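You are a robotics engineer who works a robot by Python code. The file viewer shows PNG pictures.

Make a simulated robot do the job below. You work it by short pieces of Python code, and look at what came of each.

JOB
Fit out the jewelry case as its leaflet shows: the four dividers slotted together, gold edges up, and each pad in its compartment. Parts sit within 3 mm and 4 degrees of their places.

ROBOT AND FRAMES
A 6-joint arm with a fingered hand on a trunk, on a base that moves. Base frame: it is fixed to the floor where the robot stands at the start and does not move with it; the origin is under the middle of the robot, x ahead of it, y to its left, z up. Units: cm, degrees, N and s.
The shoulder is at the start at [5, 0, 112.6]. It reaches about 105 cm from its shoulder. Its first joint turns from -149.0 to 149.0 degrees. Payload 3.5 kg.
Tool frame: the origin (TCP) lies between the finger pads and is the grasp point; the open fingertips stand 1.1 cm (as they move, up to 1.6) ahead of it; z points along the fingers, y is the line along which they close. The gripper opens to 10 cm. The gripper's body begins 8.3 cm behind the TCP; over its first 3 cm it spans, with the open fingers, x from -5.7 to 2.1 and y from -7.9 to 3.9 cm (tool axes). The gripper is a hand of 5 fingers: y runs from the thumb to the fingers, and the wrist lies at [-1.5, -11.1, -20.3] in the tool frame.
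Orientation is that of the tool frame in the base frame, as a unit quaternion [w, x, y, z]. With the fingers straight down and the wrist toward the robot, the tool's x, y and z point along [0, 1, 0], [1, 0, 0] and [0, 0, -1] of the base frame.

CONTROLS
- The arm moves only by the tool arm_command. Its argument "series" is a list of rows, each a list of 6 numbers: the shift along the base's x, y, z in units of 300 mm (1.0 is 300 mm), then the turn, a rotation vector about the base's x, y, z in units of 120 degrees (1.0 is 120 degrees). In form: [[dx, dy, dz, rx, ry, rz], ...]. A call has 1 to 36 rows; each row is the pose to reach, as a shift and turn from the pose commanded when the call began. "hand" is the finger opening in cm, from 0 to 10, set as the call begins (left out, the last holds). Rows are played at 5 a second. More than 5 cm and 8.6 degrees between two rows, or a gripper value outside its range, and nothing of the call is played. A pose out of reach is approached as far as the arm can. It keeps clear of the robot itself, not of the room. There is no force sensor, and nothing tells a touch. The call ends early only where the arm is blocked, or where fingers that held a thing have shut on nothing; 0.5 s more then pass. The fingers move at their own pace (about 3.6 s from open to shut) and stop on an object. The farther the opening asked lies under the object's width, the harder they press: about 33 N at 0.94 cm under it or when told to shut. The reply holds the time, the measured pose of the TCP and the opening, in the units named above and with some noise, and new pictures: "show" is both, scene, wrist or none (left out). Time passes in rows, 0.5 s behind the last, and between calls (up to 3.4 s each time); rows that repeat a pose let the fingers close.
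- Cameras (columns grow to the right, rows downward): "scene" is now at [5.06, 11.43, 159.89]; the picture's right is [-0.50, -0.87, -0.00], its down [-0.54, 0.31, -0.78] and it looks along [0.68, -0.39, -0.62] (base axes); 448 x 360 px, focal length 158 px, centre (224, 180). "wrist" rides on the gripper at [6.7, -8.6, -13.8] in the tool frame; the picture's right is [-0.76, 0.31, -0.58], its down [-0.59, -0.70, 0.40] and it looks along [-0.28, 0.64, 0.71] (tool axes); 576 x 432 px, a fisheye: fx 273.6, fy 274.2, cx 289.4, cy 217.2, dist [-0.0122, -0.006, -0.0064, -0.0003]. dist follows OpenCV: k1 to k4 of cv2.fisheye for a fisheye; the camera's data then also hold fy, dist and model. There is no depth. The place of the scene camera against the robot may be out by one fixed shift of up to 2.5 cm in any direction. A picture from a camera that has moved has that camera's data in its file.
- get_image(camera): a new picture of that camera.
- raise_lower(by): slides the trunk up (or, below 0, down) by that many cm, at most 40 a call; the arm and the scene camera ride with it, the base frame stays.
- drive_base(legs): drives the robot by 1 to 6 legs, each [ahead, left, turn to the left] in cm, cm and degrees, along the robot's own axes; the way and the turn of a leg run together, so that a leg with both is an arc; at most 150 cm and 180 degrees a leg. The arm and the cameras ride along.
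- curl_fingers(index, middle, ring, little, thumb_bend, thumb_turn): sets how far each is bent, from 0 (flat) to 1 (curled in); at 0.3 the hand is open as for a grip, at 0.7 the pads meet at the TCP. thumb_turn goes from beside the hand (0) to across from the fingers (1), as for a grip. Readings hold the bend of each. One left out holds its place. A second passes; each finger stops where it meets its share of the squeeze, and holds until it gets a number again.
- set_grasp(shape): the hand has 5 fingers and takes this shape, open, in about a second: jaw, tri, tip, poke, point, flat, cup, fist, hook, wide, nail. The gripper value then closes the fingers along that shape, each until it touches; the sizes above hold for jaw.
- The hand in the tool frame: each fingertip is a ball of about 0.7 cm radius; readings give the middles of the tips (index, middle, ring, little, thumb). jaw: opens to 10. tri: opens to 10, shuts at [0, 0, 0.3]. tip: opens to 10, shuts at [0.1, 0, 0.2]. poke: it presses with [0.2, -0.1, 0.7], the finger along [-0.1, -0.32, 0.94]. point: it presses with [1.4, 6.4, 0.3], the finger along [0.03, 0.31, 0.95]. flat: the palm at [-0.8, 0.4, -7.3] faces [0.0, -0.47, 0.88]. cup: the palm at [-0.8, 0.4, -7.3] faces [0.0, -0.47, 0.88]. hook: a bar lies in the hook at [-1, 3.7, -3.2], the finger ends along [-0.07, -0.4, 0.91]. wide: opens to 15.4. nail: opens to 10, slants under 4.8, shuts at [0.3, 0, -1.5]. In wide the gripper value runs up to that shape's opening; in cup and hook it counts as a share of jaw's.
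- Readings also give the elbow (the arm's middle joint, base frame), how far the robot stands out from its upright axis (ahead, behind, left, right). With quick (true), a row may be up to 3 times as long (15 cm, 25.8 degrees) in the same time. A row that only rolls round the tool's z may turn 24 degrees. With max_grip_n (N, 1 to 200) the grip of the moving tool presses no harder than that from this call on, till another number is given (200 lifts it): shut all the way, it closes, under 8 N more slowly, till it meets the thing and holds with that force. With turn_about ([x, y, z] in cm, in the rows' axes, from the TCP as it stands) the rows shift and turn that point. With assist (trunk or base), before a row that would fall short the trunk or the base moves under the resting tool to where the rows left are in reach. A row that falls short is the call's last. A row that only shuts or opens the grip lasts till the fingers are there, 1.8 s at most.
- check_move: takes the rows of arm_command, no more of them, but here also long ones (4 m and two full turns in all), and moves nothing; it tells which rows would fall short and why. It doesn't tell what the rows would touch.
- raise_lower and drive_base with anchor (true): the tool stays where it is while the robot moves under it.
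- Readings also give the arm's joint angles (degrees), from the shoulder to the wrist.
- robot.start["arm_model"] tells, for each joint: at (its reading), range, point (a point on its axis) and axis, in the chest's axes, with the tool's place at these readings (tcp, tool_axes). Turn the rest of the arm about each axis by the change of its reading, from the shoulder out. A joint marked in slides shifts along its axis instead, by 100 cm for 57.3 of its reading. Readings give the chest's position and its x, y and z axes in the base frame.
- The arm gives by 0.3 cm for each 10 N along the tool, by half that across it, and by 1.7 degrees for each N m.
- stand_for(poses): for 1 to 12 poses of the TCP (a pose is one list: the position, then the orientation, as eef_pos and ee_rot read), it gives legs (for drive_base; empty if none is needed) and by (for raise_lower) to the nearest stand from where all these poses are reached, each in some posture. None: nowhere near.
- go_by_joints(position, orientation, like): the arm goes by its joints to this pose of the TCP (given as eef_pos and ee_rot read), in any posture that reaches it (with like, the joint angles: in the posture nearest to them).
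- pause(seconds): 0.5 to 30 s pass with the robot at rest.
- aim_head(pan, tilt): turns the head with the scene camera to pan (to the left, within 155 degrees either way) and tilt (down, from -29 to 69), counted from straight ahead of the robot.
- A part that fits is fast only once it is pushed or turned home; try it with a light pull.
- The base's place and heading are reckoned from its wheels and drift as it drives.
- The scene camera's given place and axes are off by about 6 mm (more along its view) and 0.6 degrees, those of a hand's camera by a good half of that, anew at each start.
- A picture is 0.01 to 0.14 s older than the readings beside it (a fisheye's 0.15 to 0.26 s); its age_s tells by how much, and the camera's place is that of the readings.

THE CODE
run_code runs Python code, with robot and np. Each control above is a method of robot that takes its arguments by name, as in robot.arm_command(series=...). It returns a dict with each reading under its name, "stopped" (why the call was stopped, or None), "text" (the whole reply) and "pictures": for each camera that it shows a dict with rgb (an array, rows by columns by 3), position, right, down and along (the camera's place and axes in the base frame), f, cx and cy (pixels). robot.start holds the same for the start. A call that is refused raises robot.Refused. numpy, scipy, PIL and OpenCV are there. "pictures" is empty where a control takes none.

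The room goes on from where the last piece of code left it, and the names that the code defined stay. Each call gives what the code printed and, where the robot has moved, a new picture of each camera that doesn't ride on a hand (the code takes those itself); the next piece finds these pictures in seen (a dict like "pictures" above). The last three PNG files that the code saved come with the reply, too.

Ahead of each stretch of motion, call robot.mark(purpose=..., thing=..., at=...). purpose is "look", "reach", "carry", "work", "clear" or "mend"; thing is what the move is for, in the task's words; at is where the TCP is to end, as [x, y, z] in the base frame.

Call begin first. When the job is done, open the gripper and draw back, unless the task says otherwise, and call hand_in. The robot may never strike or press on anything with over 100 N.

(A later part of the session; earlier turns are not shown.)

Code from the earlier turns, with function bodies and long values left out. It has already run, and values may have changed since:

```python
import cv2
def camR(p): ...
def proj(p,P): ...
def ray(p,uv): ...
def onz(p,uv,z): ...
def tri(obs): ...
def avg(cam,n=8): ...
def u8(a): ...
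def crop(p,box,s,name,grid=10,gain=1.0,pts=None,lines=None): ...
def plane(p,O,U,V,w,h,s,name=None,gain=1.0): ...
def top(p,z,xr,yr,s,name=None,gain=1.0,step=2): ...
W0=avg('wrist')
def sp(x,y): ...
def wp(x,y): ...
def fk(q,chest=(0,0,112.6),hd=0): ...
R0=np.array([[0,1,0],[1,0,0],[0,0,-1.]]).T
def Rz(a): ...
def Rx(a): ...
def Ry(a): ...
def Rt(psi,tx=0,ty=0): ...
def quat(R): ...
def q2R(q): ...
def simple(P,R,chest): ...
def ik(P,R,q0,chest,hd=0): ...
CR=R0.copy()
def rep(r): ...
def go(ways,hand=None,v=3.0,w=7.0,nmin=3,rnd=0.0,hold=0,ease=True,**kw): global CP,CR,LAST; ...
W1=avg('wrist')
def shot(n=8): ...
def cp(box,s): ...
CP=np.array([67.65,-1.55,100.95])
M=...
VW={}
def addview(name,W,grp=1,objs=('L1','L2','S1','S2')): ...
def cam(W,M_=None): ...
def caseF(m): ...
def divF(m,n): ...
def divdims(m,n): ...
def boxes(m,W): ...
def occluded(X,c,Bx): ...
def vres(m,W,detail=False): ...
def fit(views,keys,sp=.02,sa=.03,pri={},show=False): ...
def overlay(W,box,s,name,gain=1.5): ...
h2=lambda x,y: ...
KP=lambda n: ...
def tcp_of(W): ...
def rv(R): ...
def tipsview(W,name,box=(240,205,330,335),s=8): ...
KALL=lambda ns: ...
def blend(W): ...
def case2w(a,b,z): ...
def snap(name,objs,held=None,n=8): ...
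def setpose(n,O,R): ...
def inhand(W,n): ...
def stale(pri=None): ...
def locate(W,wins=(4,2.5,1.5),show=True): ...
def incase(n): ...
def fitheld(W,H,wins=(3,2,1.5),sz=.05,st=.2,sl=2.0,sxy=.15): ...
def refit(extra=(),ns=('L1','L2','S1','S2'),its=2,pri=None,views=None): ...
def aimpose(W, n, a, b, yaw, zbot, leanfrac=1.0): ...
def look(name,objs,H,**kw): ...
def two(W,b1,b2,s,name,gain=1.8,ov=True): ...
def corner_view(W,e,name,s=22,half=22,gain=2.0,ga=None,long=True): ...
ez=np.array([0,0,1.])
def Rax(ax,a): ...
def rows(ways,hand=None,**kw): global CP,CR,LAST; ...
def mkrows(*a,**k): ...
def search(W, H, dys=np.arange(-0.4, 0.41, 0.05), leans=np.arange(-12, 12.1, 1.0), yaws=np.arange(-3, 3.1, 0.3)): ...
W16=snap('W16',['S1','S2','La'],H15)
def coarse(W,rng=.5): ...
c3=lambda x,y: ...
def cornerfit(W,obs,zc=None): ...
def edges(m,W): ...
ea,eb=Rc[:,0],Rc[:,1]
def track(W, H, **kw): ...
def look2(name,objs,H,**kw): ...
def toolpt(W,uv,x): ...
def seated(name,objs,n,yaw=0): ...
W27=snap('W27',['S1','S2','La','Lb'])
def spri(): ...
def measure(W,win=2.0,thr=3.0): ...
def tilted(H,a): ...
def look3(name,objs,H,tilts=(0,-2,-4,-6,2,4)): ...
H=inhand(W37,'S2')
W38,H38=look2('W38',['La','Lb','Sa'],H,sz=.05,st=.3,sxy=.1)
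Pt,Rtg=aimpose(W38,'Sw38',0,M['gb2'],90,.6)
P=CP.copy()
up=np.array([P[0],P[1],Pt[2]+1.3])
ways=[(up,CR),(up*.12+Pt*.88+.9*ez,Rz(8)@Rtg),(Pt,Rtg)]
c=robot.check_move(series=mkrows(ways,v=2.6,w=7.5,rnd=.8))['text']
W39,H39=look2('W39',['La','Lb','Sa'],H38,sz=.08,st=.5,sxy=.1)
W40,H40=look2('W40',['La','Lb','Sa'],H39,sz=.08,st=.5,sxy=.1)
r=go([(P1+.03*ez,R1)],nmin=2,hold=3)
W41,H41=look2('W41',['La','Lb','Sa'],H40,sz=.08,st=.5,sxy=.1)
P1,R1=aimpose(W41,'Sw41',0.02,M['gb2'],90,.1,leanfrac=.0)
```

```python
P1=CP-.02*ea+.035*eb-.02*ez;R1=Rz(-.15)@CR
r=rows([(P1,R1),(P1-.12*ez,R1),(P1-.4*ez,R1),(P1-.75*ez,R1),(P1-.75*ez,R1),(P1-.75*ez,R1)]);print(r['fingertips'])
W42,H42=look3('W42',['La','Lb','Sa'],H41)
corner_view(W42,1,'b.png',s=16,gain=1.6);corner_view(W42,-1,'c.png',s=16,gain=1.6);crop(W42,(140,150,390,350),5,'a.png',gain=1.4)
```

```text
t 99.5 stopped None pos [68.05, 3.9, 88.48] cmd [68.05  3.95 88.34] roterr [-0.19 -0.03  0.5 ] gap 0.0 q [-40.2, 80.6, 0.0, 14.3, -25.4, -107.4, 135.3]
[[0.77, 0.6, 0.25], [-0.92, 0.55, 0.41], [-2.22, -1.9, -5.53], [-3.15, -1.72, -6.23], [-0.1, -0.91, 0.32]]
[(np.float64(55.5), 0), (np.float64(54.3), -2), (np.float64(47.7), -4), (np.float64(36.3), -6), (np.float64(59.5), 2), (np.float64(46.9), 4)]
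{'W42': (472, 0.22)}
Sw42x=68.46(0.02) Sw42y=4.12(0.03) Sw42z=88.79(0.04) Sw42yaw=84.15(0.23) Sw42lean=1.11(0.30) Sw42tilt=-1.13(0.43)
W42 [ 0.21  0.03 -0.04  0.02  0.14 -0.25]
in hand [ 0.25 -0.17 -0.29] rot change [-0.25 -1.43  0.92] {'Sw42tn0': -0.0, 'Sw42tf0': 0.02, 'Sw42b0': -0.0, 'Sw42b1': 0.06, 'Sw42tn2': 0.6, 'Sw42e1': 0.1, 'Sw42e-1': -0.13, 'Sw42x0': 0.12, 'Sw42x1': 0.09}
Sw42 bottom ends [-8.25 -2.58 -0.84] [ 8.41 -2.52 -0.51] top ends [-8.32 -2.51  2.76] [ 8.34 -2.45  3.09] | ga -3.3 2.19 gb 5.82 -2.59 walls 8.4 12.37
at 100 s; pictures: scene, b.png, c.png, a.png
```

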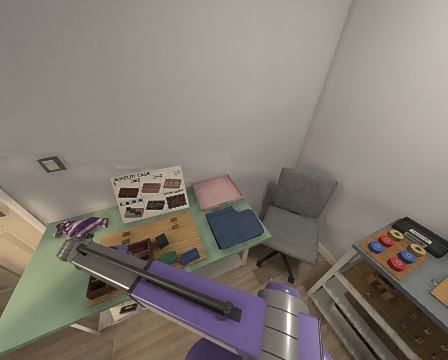

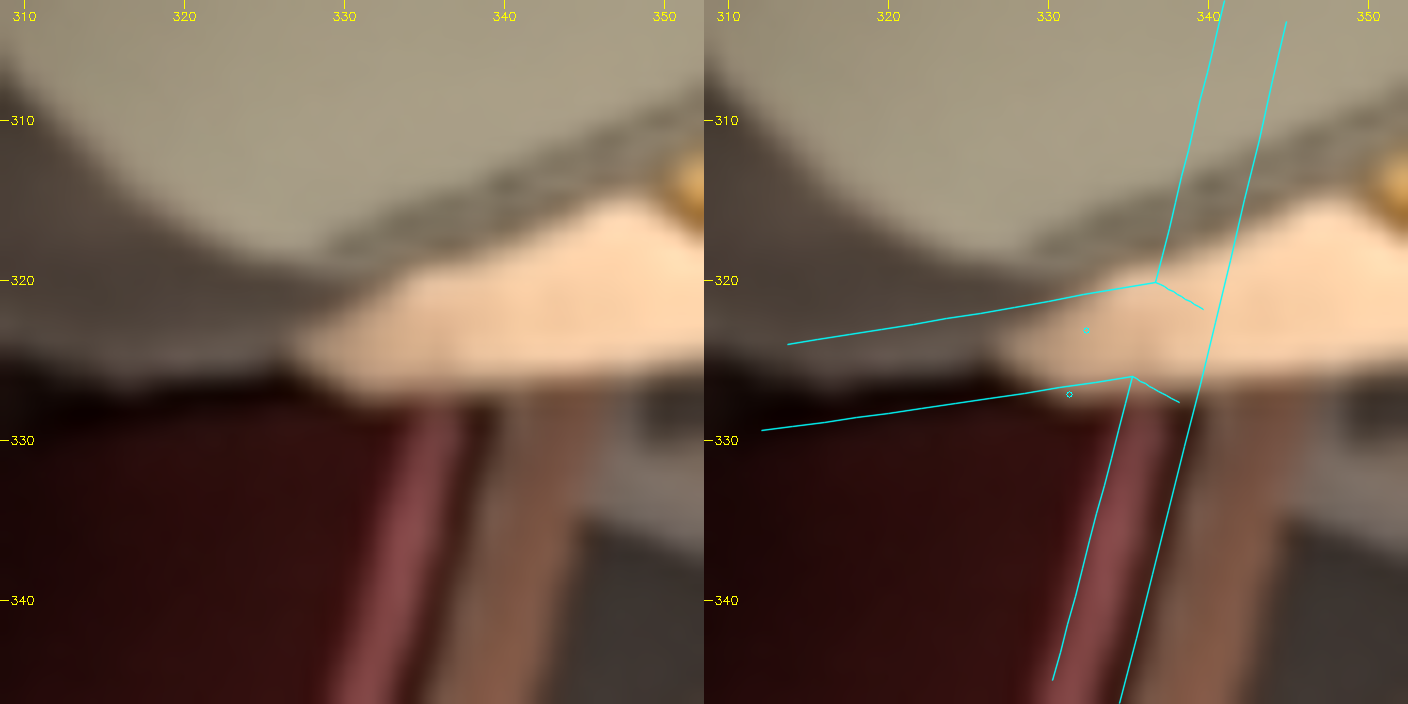

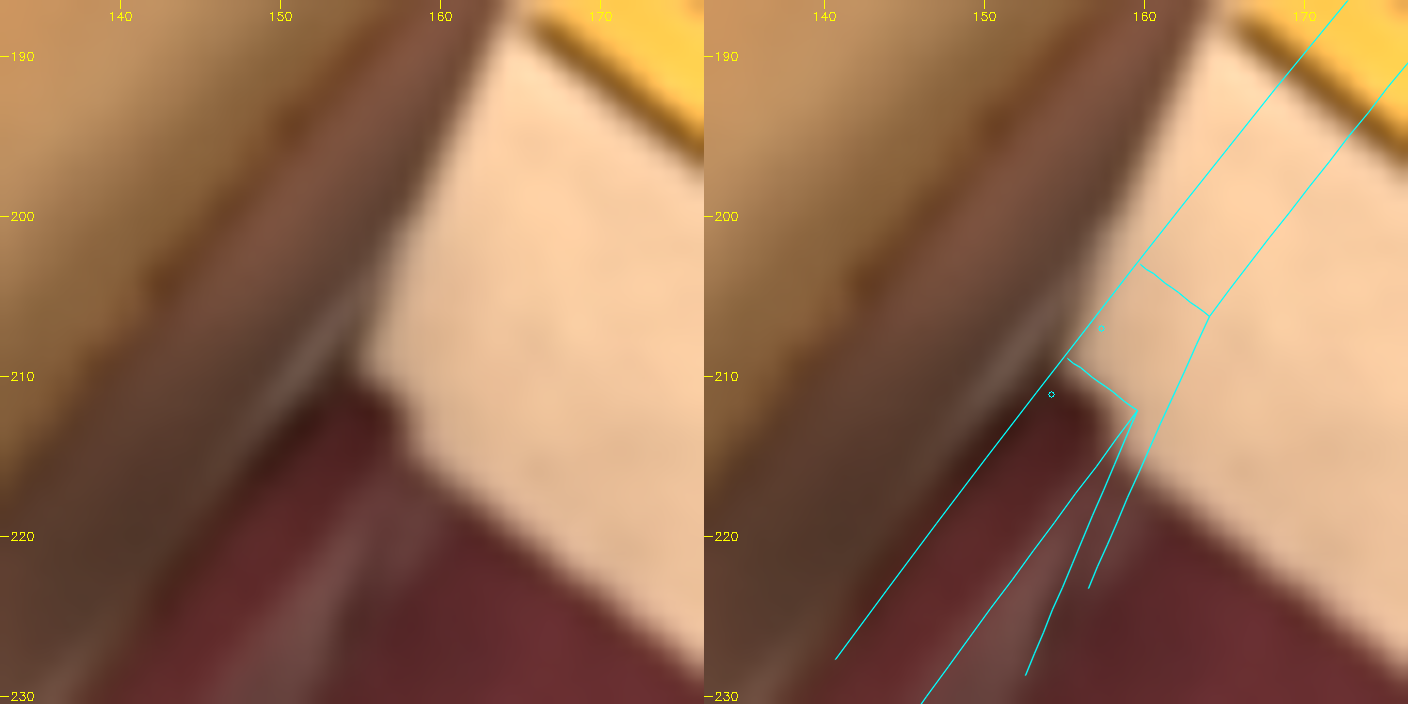

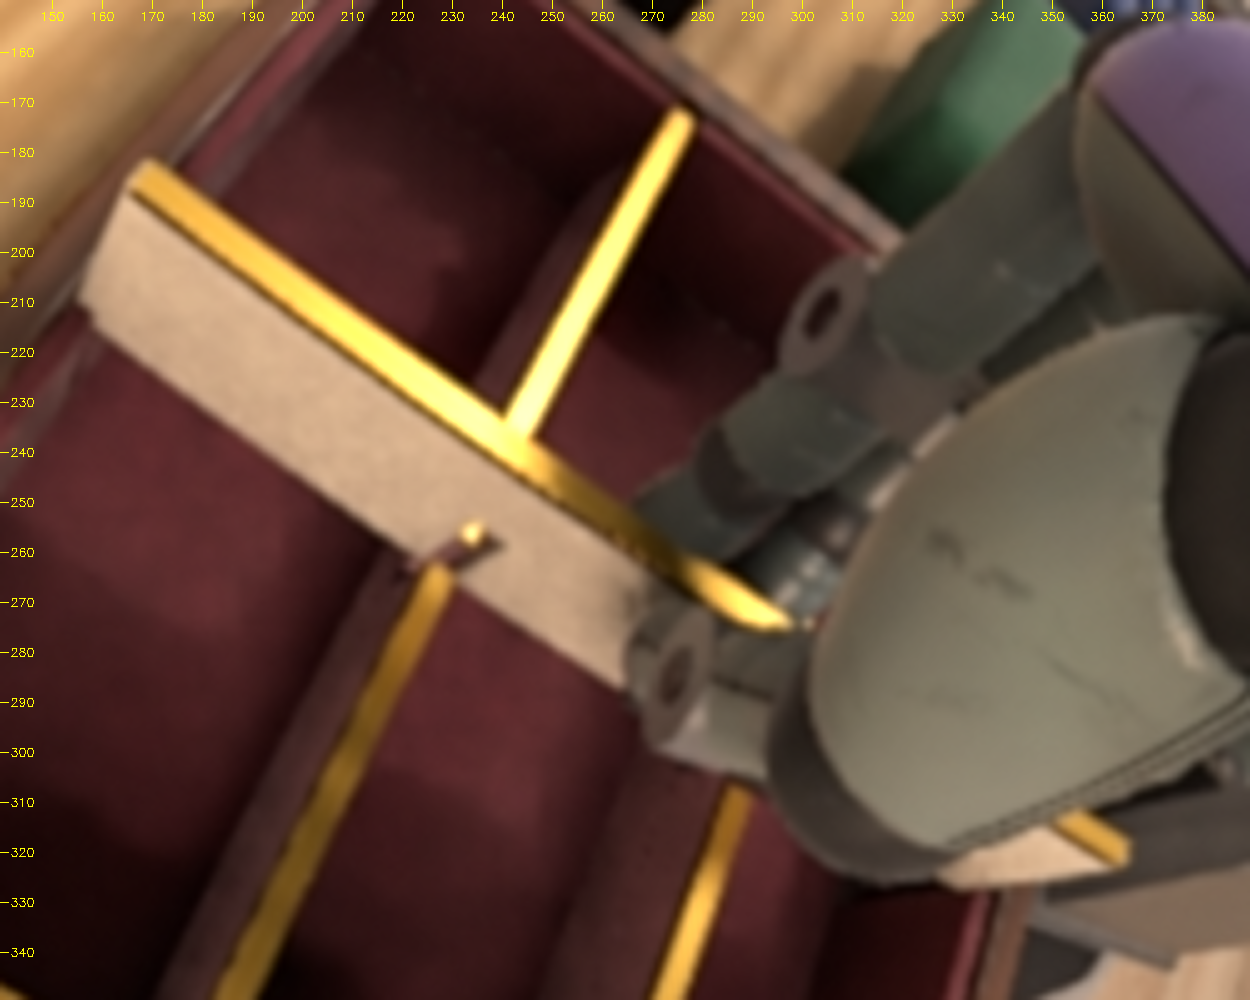

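```python
robot.mark(purpose='work',thing='far short divider',at=[68.1,3.9,85.2])
P=CP.copy();R2=Rax(ea,.7)@Rax(eb,.5)@CR
r=go([(P-.05*eb-.6*ez,R2),(P-.07*eb-3.24*ez,R2)],v=.8,hold=2);print(r['fingertips'])
W43,H43=look('W43',['La','Lb','Sa'],H42,sz=.1,st=.7,sl=2,sxy=.08)
crop(W43,(0,60,460,432),3,'a.png',gain=1.3,grid=20)
```

```text
t 101.4 stopped None pos [68.15, 3.77, 85.29] cmd [68.04  3.88 85.1 ] roterr [-0.23 -0.15  0.27] gap 0.0 q [-39.9, 78.2, 0.0, 14.6, -24.3, -104.8, 136.3]
[[0.77, 0.6, 0.25], [-0.96, 0.5, 0.45], [-2.22, -1.9, -5.53], [-3.15, -1.72, -6.23], [-0.16, -0.81, 0.28]]
{'W43': (489, 0.26)}
Sw43x=68.46(0.08) Sw43y=4.06(0.05) Sw43z=85.54(0.08) Sw43yaw=84.28(0.43) Sw43lean=0.44(0.34) Sw43tilt=-0.67(0.68)
W43 [ 0.11  0.15 -0.05 -0.02  0.16 -0.28]
in hand [ 0.25 -0.17 -0.29] rot change [-0.07 -0.03 -0.34] {'Sw43tn0': -0.04, 'Sw43tf0': 0.04, 'Sw43b0': 0.02, 'Sw43b1': -0.09}
Sw43 bottom ends [-8.28 -2.62 -4.02] [ 8.39 -2.51 -3.82] top ends [-8.32 -2.59 -0.42] [ 8.34 -2.49 -0.22] | ga -3.3 2.19 gb 5.82 -2.59 walls 8.4 12.37
tcp [68.19  3.93 85.26] tips [[0.77, 0.6, 0.25], [-0.96, 0.5, 0.45], [-0.16, -0.81, 0.28]]
at 101 s; pictures: scene, a.png
```

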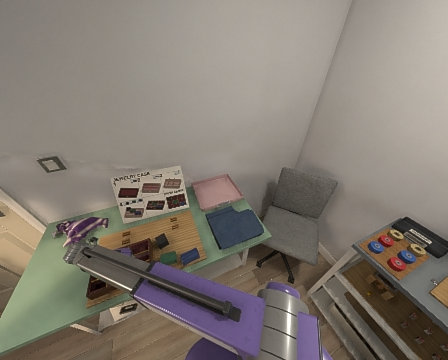

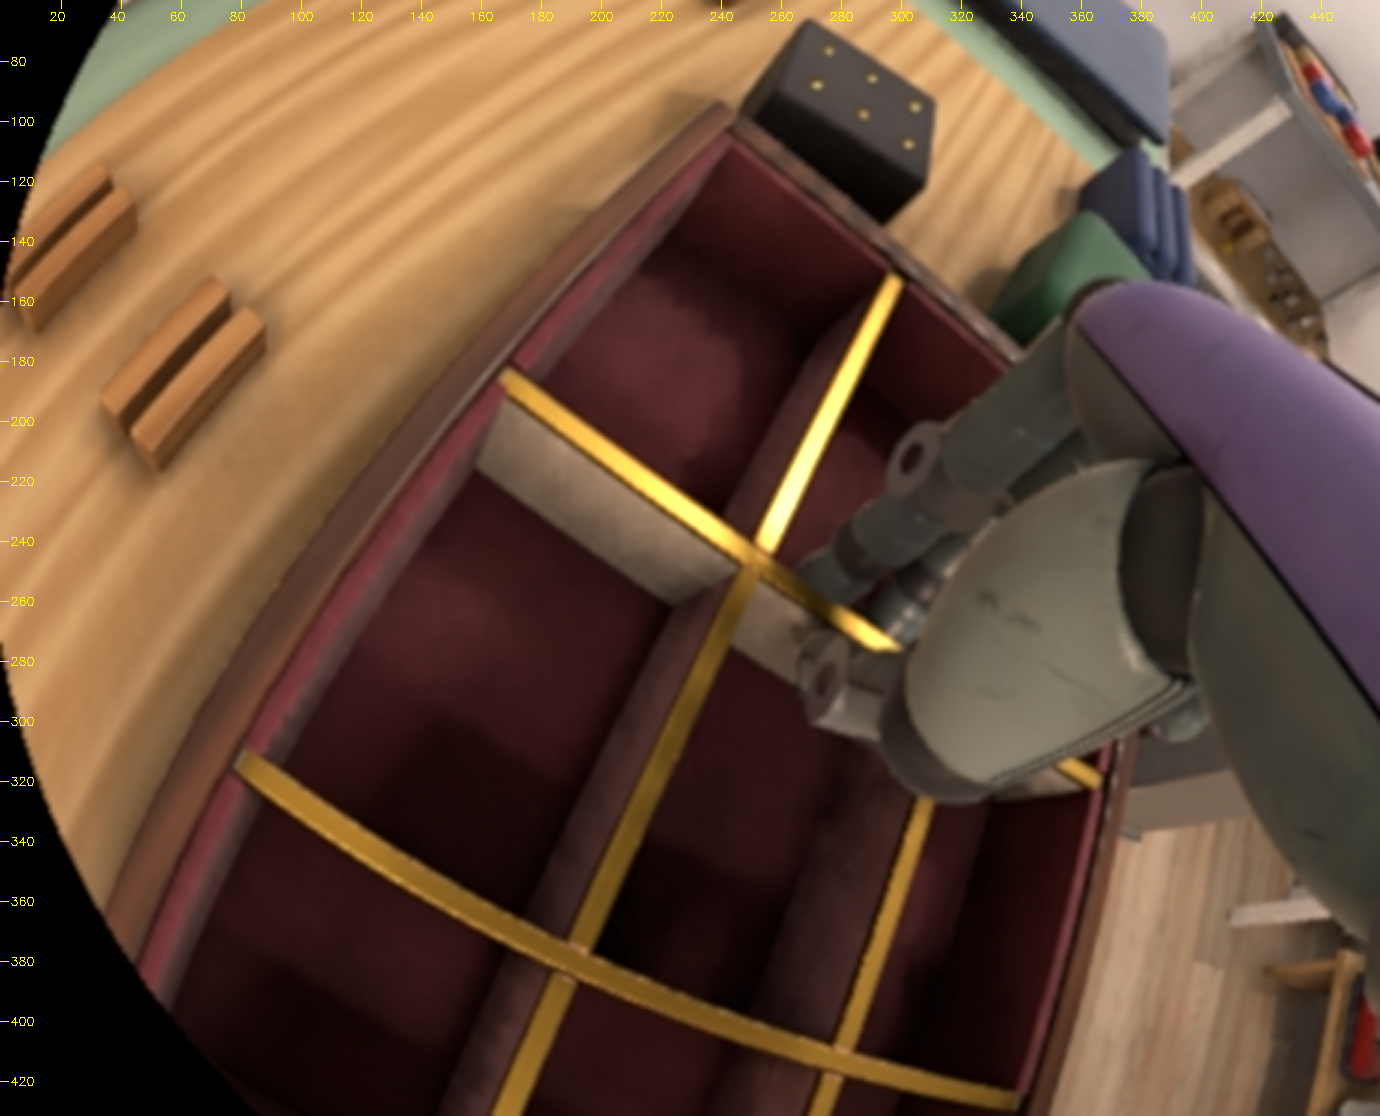

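```python
robot.mark(purpose='clear',thing='far short divider',at=[68.1,3.9,90])
r=go([(CP,CR)],hand=2.0,nmin=2)
setpose('Sb',case2w(0,M['gb2'],M['Laz']),Rz(M['cyaw']+90))
ALL=['La','Lb','Sa','Sb']
W44=snap('W44',ALL);locate(W44)
for v in ('W29','W31','W32','W33','W34','W35','W38','W40','W41','W42','W43'): VW.pop(v,None)
def spri2():
    p=spri();p.update({'Satilt':(0,.3),'Sbtilt':(0,.3)});return p
refit(extra=sum([KP(n) for n in ALL],[])+['L2lean','L1lean','S1lean','S2lean'],its=2,pri=spri2())
for n in ALL: incase(n)
crop(W1,(75,160,225,375),6,'a.png',gain=1.8);crop(W0,(70,80,160,215),9,'b.png',gain=1.8);crop(W16,(10,20,130,190),7,'c.png',gain=1.5)
```

```text
t 103.2 stopped None pos [68.16, 3.8, 85.31] cmd [68.04  3.88 85.1 ] roterr [-0.12 -0.16  0.27] gap 1.97 q [-39.9, 78.3, 0.0, 14.6, -24.3, -104.8, 136.3]
{'W44': (472, 0.28)}

W44 [ 0.1   0.09 -0.01  0.05  0.07 -0.33]
{'W0': (168, 0.25), 'W1': (347, 0.2), 'W2': (403, 0.19), 'W3': (398, 0.18), 'W4': (333, 0.16), 'W6': (328, 0.19), 'W9': (316, 0.14), 'W13': (387, 0.14), 'W14': (211, 0.16), 'W16': (250, 0.21), 'W22': (281, 0.18), 'W26': (358, 0.14), 'W27': (199, 0.14), 'W28': (189, 0.2), 'W30': (279, 0.15), 'W36': (316, 0.18), 'W37': (156, 0.09), 'W39': (419, 0.22), 'W44': (475, 0.21)}
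m0=0.16(0.03) m1=0.13(0.02) m2=0.23(0.03) m3=-0.28(0.06) m4=0.13(0.05) m5=-0.14(0.07) o0x=-0.09(0.11) o0y=0.09(0.11) o0a=0.28(0.08) zb=81.05(0.04) byaw=-6.07(0.09) ba0=-11.48(0.03) ba1=24.37(0.05) bb0=-39.43(0.07) bb1=14.48(0.04) lf00=99.09(0.07) lf01=6.12(0.05) lf02=80.40(0.05) lf10=91.94(0.12) lf11=-35.23(0.13) lf12=80.52(0.10) lf20=106.92(0.13) lf21=-37.85(0.11) lf22=106.41(0.05) lf30=113.88(0.15) lf31=3.59(0.08) lf32=106.42(0.05) cx=68.70(0.02) cy=6.56(0.02) cyaw=-5.98(0.09) zr=85.86(0.02) HA=9.20(0.01) HB=13.17(0.02) tw=0.80(0.03) tl=0.37(0.03) dzl=0.13(0.01) ga1=-3.31(0.01) ga2=2.18(0.02) gb1=5.82(0.01) gb2=-2.61(0.01) gw=0.53(0.01) Ll=24.60(0.05) Lh=3.57(0.02) Lt=0.39(0.00) Sl=16.67(0.03) Sh=3.58(0.01) sw=0.56(0.01) L1x=83.67(0.03) L1y=5.27(0.03) L1z=84.75(0.02) L1yaw=-6.03(0.10) L2x=89.15(0.04) L2y=4.73(0.04) L2z=84.71(0.03) L2yaw=173.83(0.11) S1x=79.78(0.05) S1y=-21.97(0.04) S1z=84.75(0.02) S1yaw=-5.90(0.15) S2x=85.70(0.06) S2y=-22.58(0.05) S2z=84.75(0.02) S2yaw=173.87(0.24) Lax=70.91(0.02) Lay=6.30(0.03) Laz=85.55(0.02) Layaw=-5.93(0.09) Lalean=0.00(0.08) Latilt=0.04(0.04) Lbx=65.43(0.02) Lby=6.92(0.03) Lbz=85.54(0.02) Lbyaw=-5.89(0.10) Lblean=0.06(0.12) Lbtilt=-0.03(0.04) Sax=68.92(1.28) Say=12.25(0.06) Saz=85.69(0.15) Sayaw=83.83(0.26) Salean=-0.72(0.44) Satilt=-0.01(0.29) Sbx=68.44(2.98) Sby=4.04(0.41) Sbz=85.58(0.44) Sbyaw=84.00(0.33) Sblean=0.31(0.99) Sbtilt=0.00(0.30) L2lean=-0.93(0.30) L1lean=1.04(0.31) S1lean=0.36(0.41) S2lean=0.43(0.39)
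W0 [-0.01 -0.   -0.    0.02  0.    0.  ]
W1 [ 0.04 -0.    0.07  0.07 -0.05 -0.04]
W2 [-0.    0.02  0.09 -0.08  0.03  0.05]
W3 [-0.   -0.1  -0.   -0.1   0.01  0.06]
W4 [-0.02 -0.01 -0.23  0.03  0.04  0.08]
W6 [ 0.03 -0.01  0.02 -0.02  0.03  0.04]
W9 [-0.06 -0.02 -0.03 -0.04 -0.04  0.05]
W13 [ 0.   -0.08  0.01  0.01  0.03  0.11]
W14 [-0.05 -0.05  0.    0.01  0.1  -0.05]
W16 [-0.02 -0.05  0.02  0.    0.03  0.17]
W22 [-0.    0.02 -0.09  0.01 -0.02 -0.01]
W26 [ 0.02  0.02  0.01 -0.   -0.02 -0.03]
W27 [-0.02 -0.06 -0.02  0.06  0.06 -0.03]
W28 [-0.01  0.03  0.05 -0.05 -0.19 -0.01]
W30 [-0.06  0.09  0.02  0.04  0.04 -0.06]
W36 [-0.01  0.06  0.04 -0.02  0.06 -0.09]
W37 [0.03 0.06 0.04 0.   0.02 0.07]
W39 [ 0.16 -0.02 -0.03 -0.05 -0.05 -0.13]
W44 [ 0.01  0.09 -0.04  0.04  0.05 -0.18]
La bottom ends [ 2.21 12.28 -3.86] [  2.23 -12.33  -3.88] top ends [ 2.21 12.27 -0.3 ] [  2.23 -12.33  -0.32] | ga -3.31 2.18 gb 5.82 -2.61 walls 8.4 12.37
Lb bottom ends [-3.32 12.32 -3.89] [ -3.28 -12.29  -3.88] top ends [-3.32 12.32 -0.33] [ -3.28 -12.28  -0.32] | ga -3.31 2.18 gb 5.82 -2.61 walls 8.4 12.37
Sa bottom ends [-8.71  5.75 -3.76] [ 7.95  5.7  -3.75] top ends [-8.71  5.71 -0.17] [ 7.95  5.65 -0.17] | ga -3.31 2.18 gb 5.82 -2.61 walls 8.4 12.37
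Sb bottom ends [-8.33 -2.54 -3.86] [ 8.33 -2.55 -3.86] top ends [-8.33 -2.52 -0.28] [ 8.33 -2.53 -0.28] | ga -3.31 2.18 gb 5.82 -2.61 walls 8.4 12.37
at 103 s; pictures: scene, a.png, b.png, c.png
```

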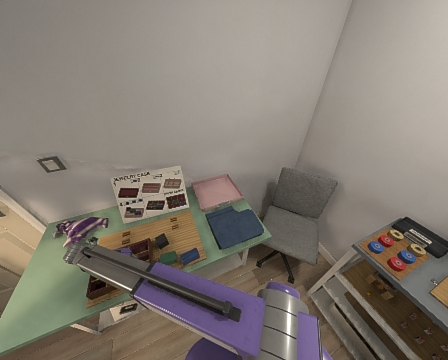

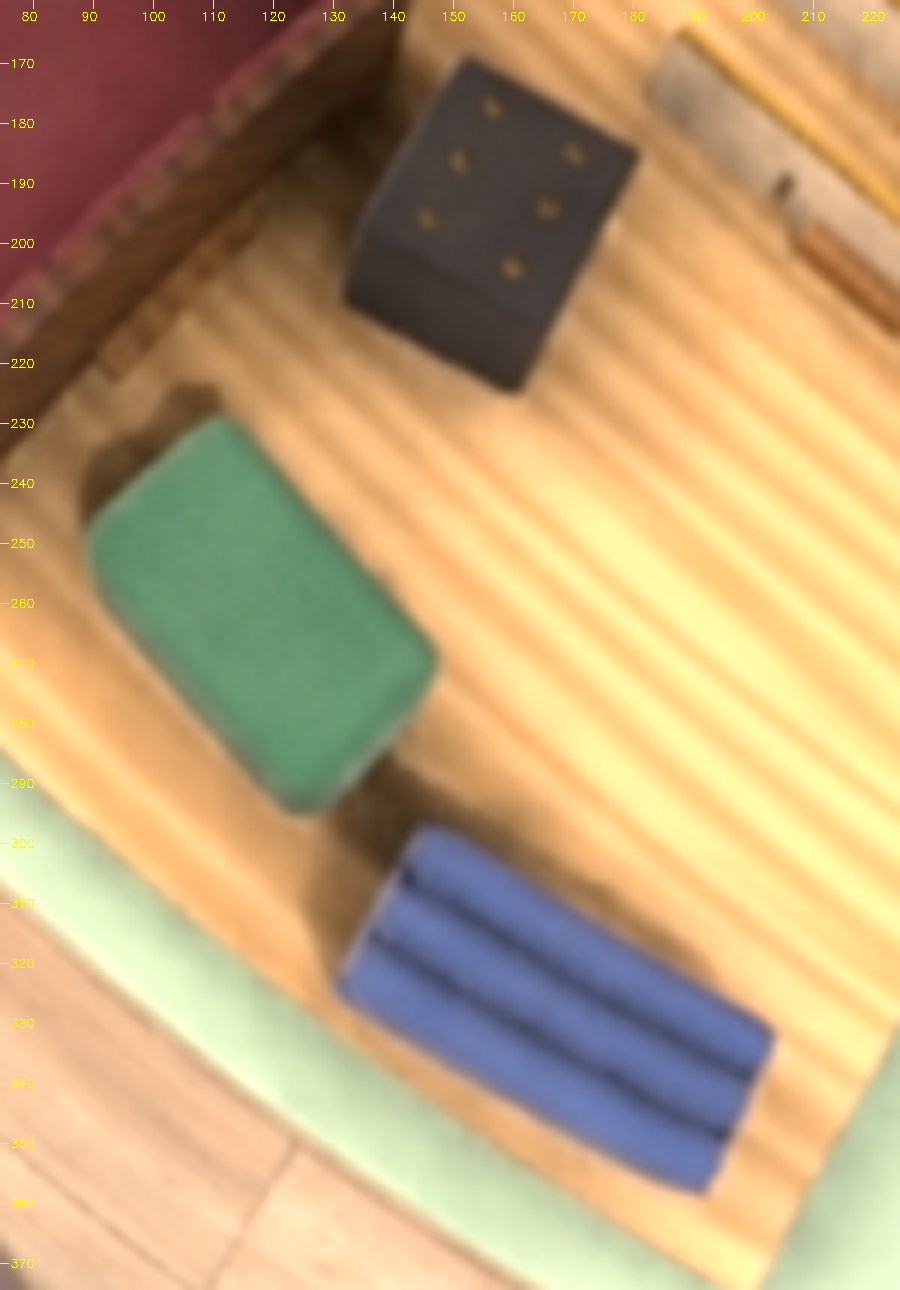

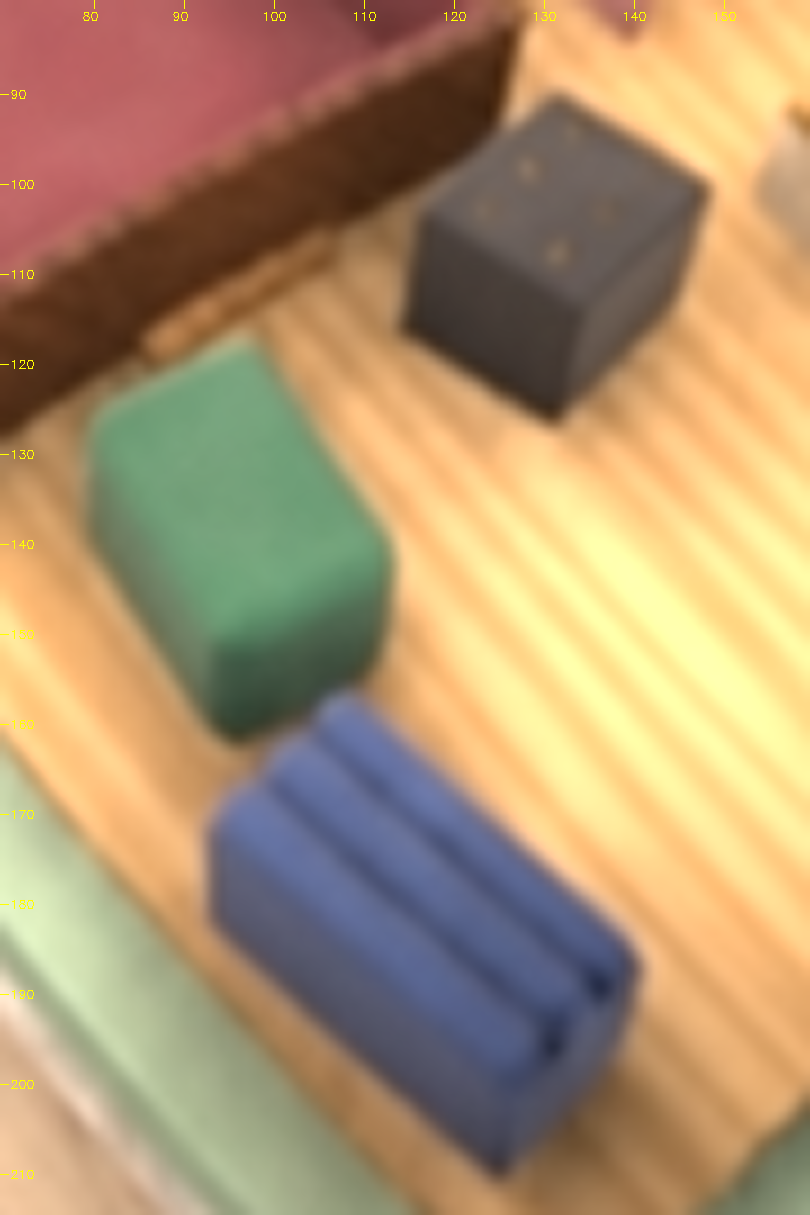

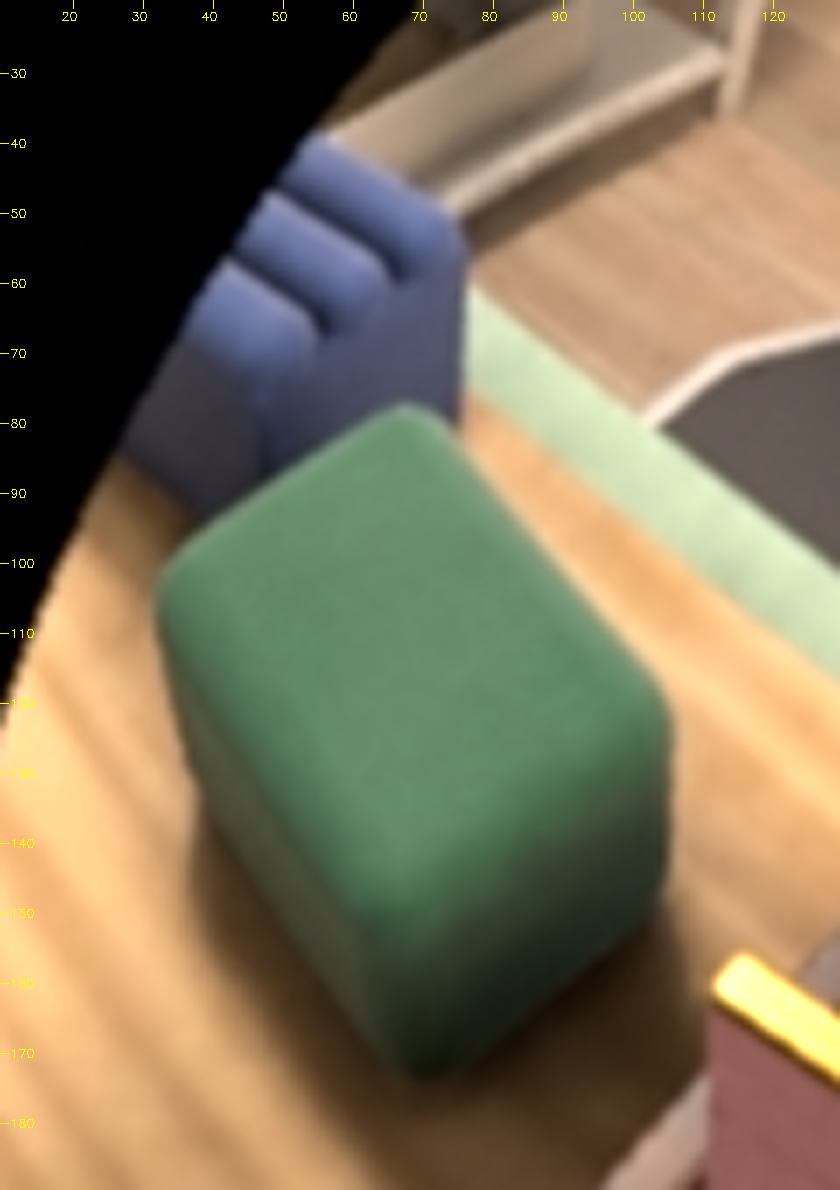

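```python
setpose('Sa',case2w(0,5.76,M['Laz']),Rz(M['cyaw']+90));setpose('Sb',case2w(0,-2.57,M['Laz']),Rz(M['cyaw']+90))
M.update(Kw=5.2,Kl=5.55,Kh=4.8,Kr=.15,Gw=4.7,Gl=7.6,Gh=4.8,Gr=.7,Bw=4.1,Bl=8.8,Bh=4.8,Br=.25)
ZB=M['L1z']-M['Lh']
_edges2=edges;_boxes=boxes
def padedges(m,n,c):
    O,R=divF(m,n);k=n[0];r=m[k+'r'];hs=np.array([m[k+'w'],m[k+'l'],m[k+'h']])/2;C=O-R[:,2]*hs[2];cl=R.T@(c-C);E={}
    for ax in range(3):
        i,j=[a for a in range(3) if a!=ax]
        for si in (1,-1):
            for sj in (1,-1):
                rr=r
                if k=='B' and j==2 and sj==1: rr=m['Bw']/6 if ax==1 else .45
                p=np.zeros(3);p[i]=si*(hs[i]-rr);p[j]=sj*(hs[j]-rr);v=(cl-p)[[i,j]];D=np.linalg.norm(v);v=v/D;best=None
                for s in (1,-1):
                    nn=v*rr/D+s*np.sqrt(1-(rr/D)**2)*np.array([-v[1],v[0]]);sc=min(nn[0]*si,nn[1]*sj)
                    if best is None or sc>best[0]: best=(sc,nn)
                p[[i,j]]+=rr*best[1];a=p.copy();b=p.copy();e=max(r,.2);a[ax]=-hs[ax]+e;b[ax]=hs[ax]-(.8 if (k=='B' and ax==2) else e)
                E[f'{n}p{ax}{int(si>0)}{int(sj>0)}']=(C+R@a,C+R@b,.3 if (k=='B' and ax==0 and sj==1) else 1.,best[0])
    return E
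def edges(m,W):
    E=_edges2(m,W)
    if W.get('po'):
        c=cam(W,m)['position']
        for n in W['po']:
            for k,v in padedges(m,n,c).items():
                if v[3]>0 or (m is not M and k in W.get('meas',{})): E[k]=v[:3]
    return E
def boxes(m,W):
    if 'po' in W:
        W['pads']=[]
        for n in W['po']:
            O,R=divF(m,n);k=n[0];s=max(m[k+'r']*.32,.25 if k=='B' else .08);W['pads'].append((O,R,(-m[k+'w']/2+s,-m[k+'l']/2+s,-m[k+'h']+s),(m[k+'w']/2-s,m[k+'l']/2-s,-s)))
    return _boxes(m,W)
A=cp((75,160),6);q=cam(W1)
for n,cs in (('K0',[(468,55),(640,152),(555,335),(372,232)]),('G0',[(80,535),(228,400),(447,660),(300,825)]),('B0',[(330,990),(428,812),(780,1030),(705,1200)])):
    X=np.array([onz(q,A(*c),ZB+4.6) for c in cs]);c=X.mean(0);d=(X[0]+X[1]-X[2]-X[3])/2;yaw=np.degrees(np.arctan2(-d[0],d[1]))
    print(n,c,yaw,np.linalg.norm(d),np.linalg.norm(X[0]-X[1]));setpose(n,[c[0],c[1],ZB+4.8],Rz(yaw))
c3=lambda x,y,y0:(x/3-.5,y0+y/3-.5)
print('studs',tri([(cam(W27),c3(279,525,100)),(cam(W39),c3(752,177,60)),(cam(W1),A(492,107))]),tri([(cam(W27),c3(343,758,100)),(cam(W39),c3(847,190,60)),(cam(W1),A(513,268))]))
PV=['W0','W1','W2','W3','W16','W22','W26','W27','W28','W39','W44']
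for v in PV: VW[v]['po']=['K0','G0','B0']
KPAD=lambda k:[k+x for x in 'wlh']
for win in (5,4,3,2,1.5):
    for v in PV:
        W=VW[v];old={k:a for k,a in W['meas'].items() if k[2]!='p'};measure(W,win);old.update({k:a for k,a in W['meas'].items() if k[2]=='p'});W['meas']=old
    fit(PV,sum([KP(k+'0')[:4]+KPAD(k) for k in 'KGB'],[])+(['Gr','Kr'] if win<3 else []),sp=.07,sa=.1,pri=stale({'Kr':(.15,.1)}),show=win==1.5)
print(ZB,[round(M[k+'0z']-M[k+'h'],2) for k in 'KGB'])
overlay(W1,(75,160,225,375),5,'a.png');overlay(W0,(70,80,160,215),8,'b.png');two(W16,(10,20,130,190),(0,180,60,300),6,'c.png',gain=1.4)
```

```text
K0 [ 72.71 -13.01  85.78] -79.93849066084495 5.574934426475869 5.110328911495239
G0 [ 60.98 -13.78  85.78] -16.304979059693597 7.524570390682164 4.590108659666317
B0 [ 56.96 -23.48  85.78] -1.2597436479323674 8.857801923708132 4.4082241373006985
studs (array([ 74.39, -11.36,  85.73]), [1.1, 0.3, 0.2]) (array([ 71.14, -14.24,  85.69]), [0.8, 0.3, 0.1])
{'W0': (202, 0.26), 'W1': (400, 0.2), 'W2': (425, 0.18), 'W3': (421, 0.18), 'W16': (287, 0.25), 'W22': (318, 0.17), 'W26': (389, 0.12), 'W27': (246, 0.14), 'W28': (249, 0.16), 'W39': (442, 0.2), 'W44': (502, 0.19)}
K0x=72.82(0.01) K0y=-12.83(0.01) K0z=85.69(0.04) K0yaw=-82.43(0.14) Kw=5.46(0.02) Kl=5.82(0.02) Kh=4.97(0.12) G0x=61.17(0.02) G0y=-13.68(0.03) G0z=85.71(0.07) G0yaw=-13.73(0.32) Gw=4.94(0.05) Gl=7.88(0.09) Gh=4.50(0.11) B0x=57.07(0.02) B0y=-23.64(0.05) B0z=85.75(0.06) B0yaw=-0.75(0.45) Bw=4.36(0.05) Bl=9.04(0.10) Bh=4.69(0.11) Gr=0.87(0.15) Kr=0.19(0.07)
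W0 [-0.03  0.    0.    0.03  0.01 -0.01]
W1 [ 0.04  0.01  0.07  0.07 -0.05 -0.05]
W2 [-0.    0.02  0.09 -0.08  0.03  0.04]
W3 [-0.   -0.1  -0.   -0.1   0.01  0.05]
W16 [-0.03 -0.04  0.02  0.    0.02  0.12]
W22 [-0.    0.02 -0.09 -0.   -0.03  0.  ]
W26 [ 0.02  0.02  0.01 -0.01 -0.03 -0.02]
W27 [-0.01 -0.09 -0.01  0.08  0.07 -0.  ]
W28 [ 0.    0.07  0.03 -0.1  -0.21 -0.07]
W39 [ 0.15 -0.04 -0.03 -0.05 -0.05 -0.13]
W44 [ 0.01  0.07 -0.04  0.04  0.05 -0.17]
81.18031246766019 [80.72, 81.21, 81.06]
at 103 s; pictures: a.png, b.png, c.png
```

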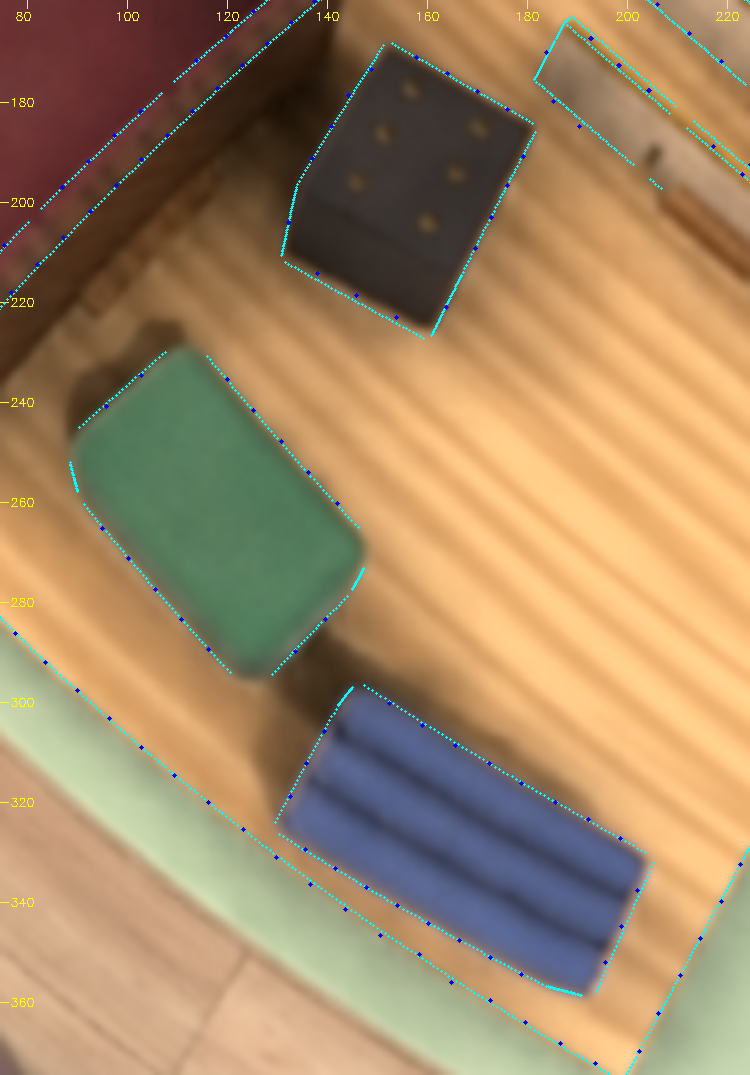

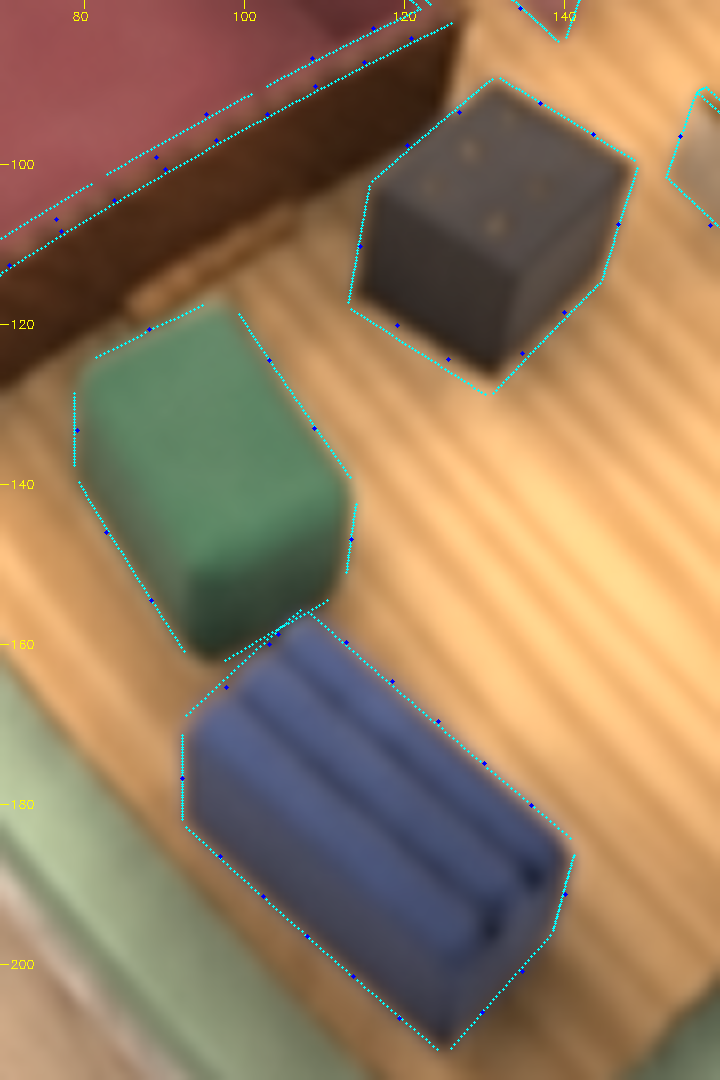

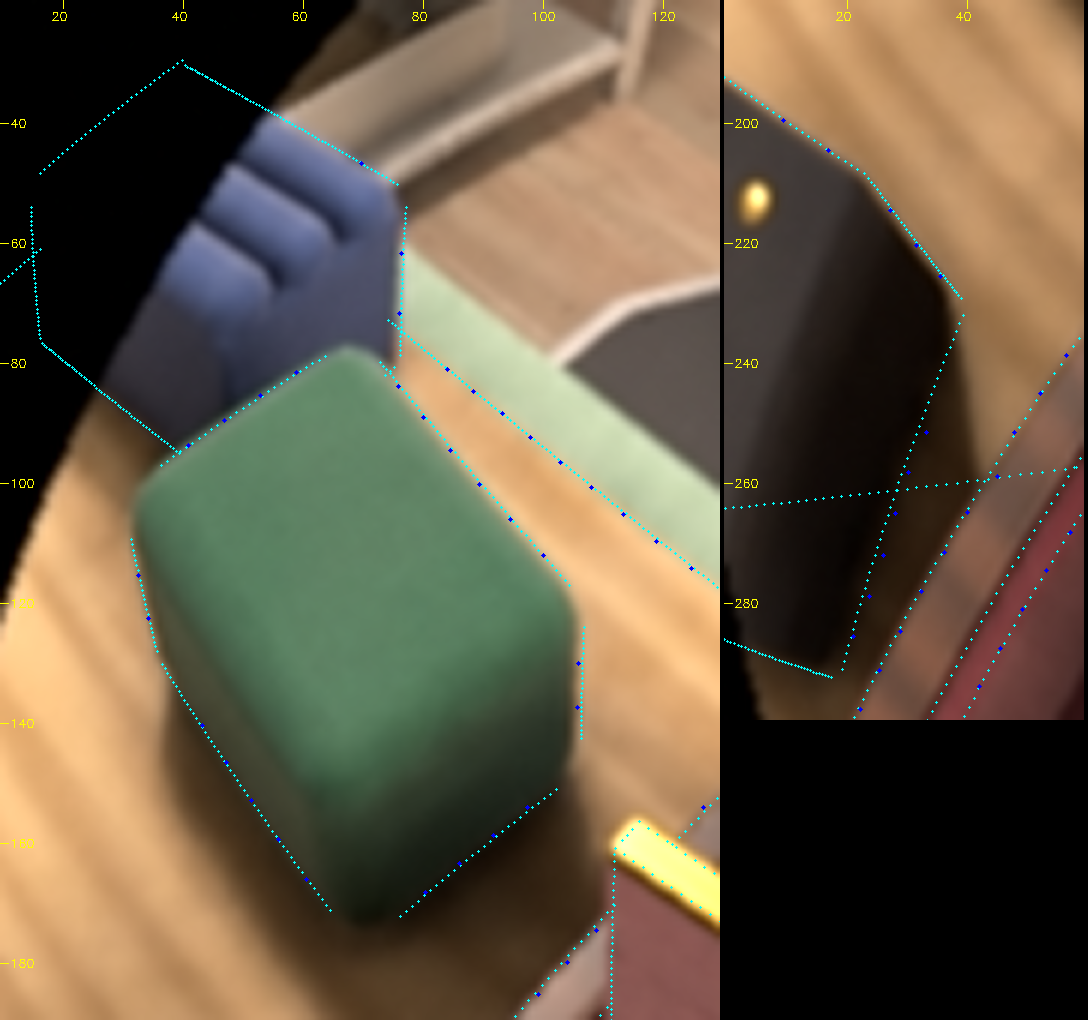

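```python
M.update(Kh=4.5,Gh=4.52,Bh=4.55)
tg=np.array([M['K0x'],M['K0y'],M['K0z']-.7]);psi=M['K0yaw']
robot.mark(purpose='reach',thing='black pad',at=[float(x) for x in tg])
Rg=Rt(psi-.1);P=CP.copy();Pg=tg-[.1,.03,.17]
ways=[(P+3.6*ez,CR),(Pg+4.2*ez,Rg),(Pg,Rg)]
c=robot.check_move(series=mkrows(ways,v=2.2,rnd=.8))['text'];print(c);assert c.startswith('every')
r=go(ways,v=2.2,rnd=.8,hold=3,hand=6.4);print(r['fingertips'])
def handmask(poly):
    m=np.zeros((432,576),np.uint8);cv2.circle(m,(289,217),287,1,-1);m[:4]=0;m[-4:]=0;m[:,:4]=0
    cv2.fillPoly(m,[np.array(poly+[(360,148),(400,150),(450,178),(512,232),(540,205),(576,200),(576,432),(450,432),(448,376),(420,350),(396,305)])],0);return m
HMP=handmask([(335,345),(305,350),(270,350),(240,345),(232,305),(250,292),(290,292),(296,255),(272,235),(272,205),(305,175)])
W45=snap('W45',ALL);W45['HM']=HMP;W45['po']=['K0','G0','B0'];locate(W45)
print(inhand(W45,'K0'))
overlay(W45,(0,60,460,432),3,'a.png')
```

```text
every row is in reach
fingertips at the last pose, as now bent (base frame): [[73.8, -14.5, 84.6], [72.2, -14.7, 84.6], [70.1, -11.7, 89.1], [69.3, -11.8, 89.9], [72.5, -11.2, 84.7]]
t 106.7 stopped None pos [72.68, -12.92, 85.03] cmd [ 72.72 -12.86  84.82] roterr [0.  0.  0.1] gap 6.36 q [-27.3, 76.4, 0.0, 10.2, -34.4, -90.6, 114.0]
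[[0.79, 3.92, 0.45], [-0.78, 3.89, 0.37], [-2.39, -1.58, -4.0], [-3.23, -1.67, -4.88], [0.01, -3.95, 0.31]]
{'W45': (197, 0.2)}

W45 [ 0.05  0.03 -0.1  -0.01  0.04 -0.01]
('K', array([ 0.08, -0.08, -0.78]), array([[ 0.,  1., -0.],
       [ 1., -0., -0.],
       [-0., -0., -1.]]))
at 107 s; pictures: scene, a.png
```

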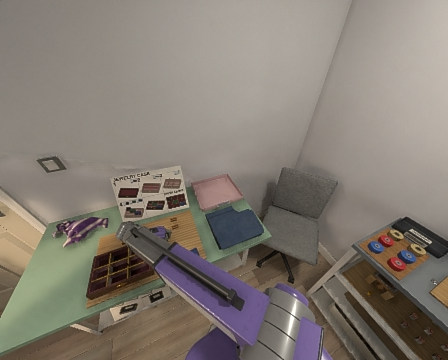

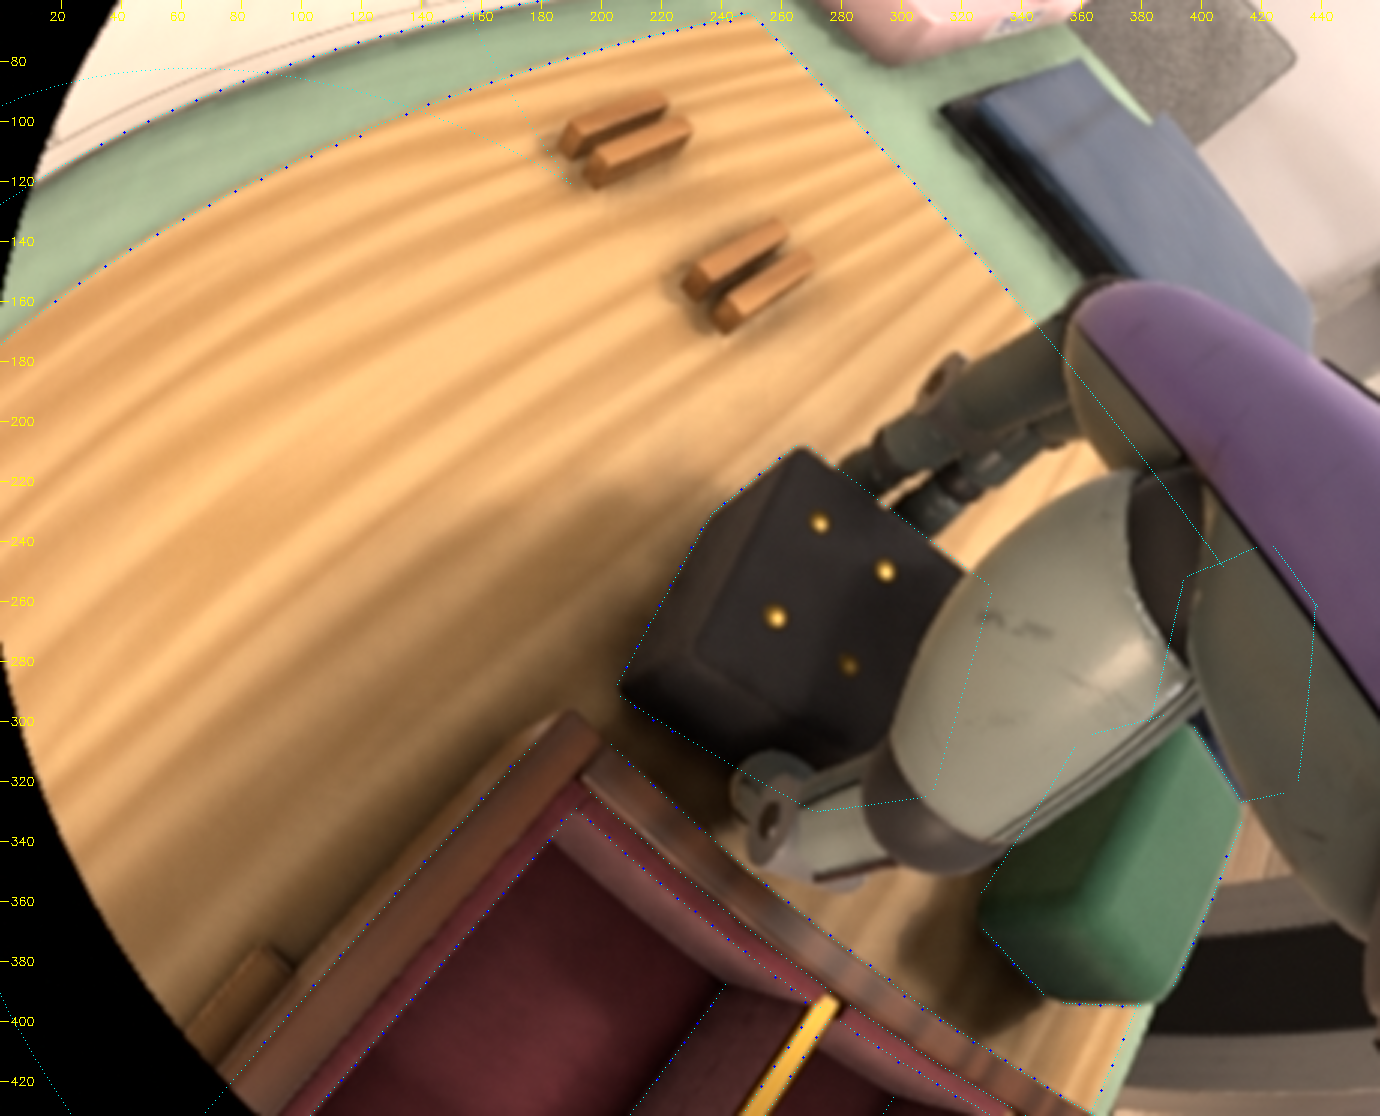

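```python
r=go([(CP,CR)],hand=4.5,nmin=4,max_grip_n=10);print(r['fingertips'])
HMP=handmask([(335,342),(305,348),(270,350),(246,343),(240,305),(255,298),(290,298),(300,262),(316,244),(272,222),(274,205),(305,175)])
def inhand(W,n):
    p,R=tcp_of(W);O,Rd=divF(M,n);return (n[0],R.T@(O-p),R.T@Rd)
def psnap(name,po,H,hm=None):
    W=snap(name,ALL);n=H[0]+name.lower();W['held']=n;W['po']=list(po)+[n];W['HM']=HMP if hm is None else hm
    p,R=tcp_of(W);setpose(n,p+R@H[1],R@H[2]);locate(W,show=False);p,R=tcp_of(W);setpose(n,p+R@H[1],R@H[2]);return W
H45=inhand(W45,'K0')
W46=psnap('W46',['G0','B0'],H45)
overlay(W46,(190,190,340,360),6,'a.png',2.2);overlay(W45,(190,190,340,360),6,'b.png',2.2)
```

```text
t 108.8 stopped None pos [72.69, -12.91, 85.05] cmd [ 72.72 -12.86  84.82] roterr [0.11 0.01 0.1 ] gap 4.93 q [-27.2, 76.4, 0.0, 10.2, -34.3, -90.6, 114.0]
[[0.84, 3.08, 0.39], [-0.77, 3.09, 0.47], [-2.35, -2.0, -5.14], [-3.25, -1.83, -6.26], [-0.08, -3.4, 0.3]]
at 109 s; pictures: scene, a.png, b.png
```

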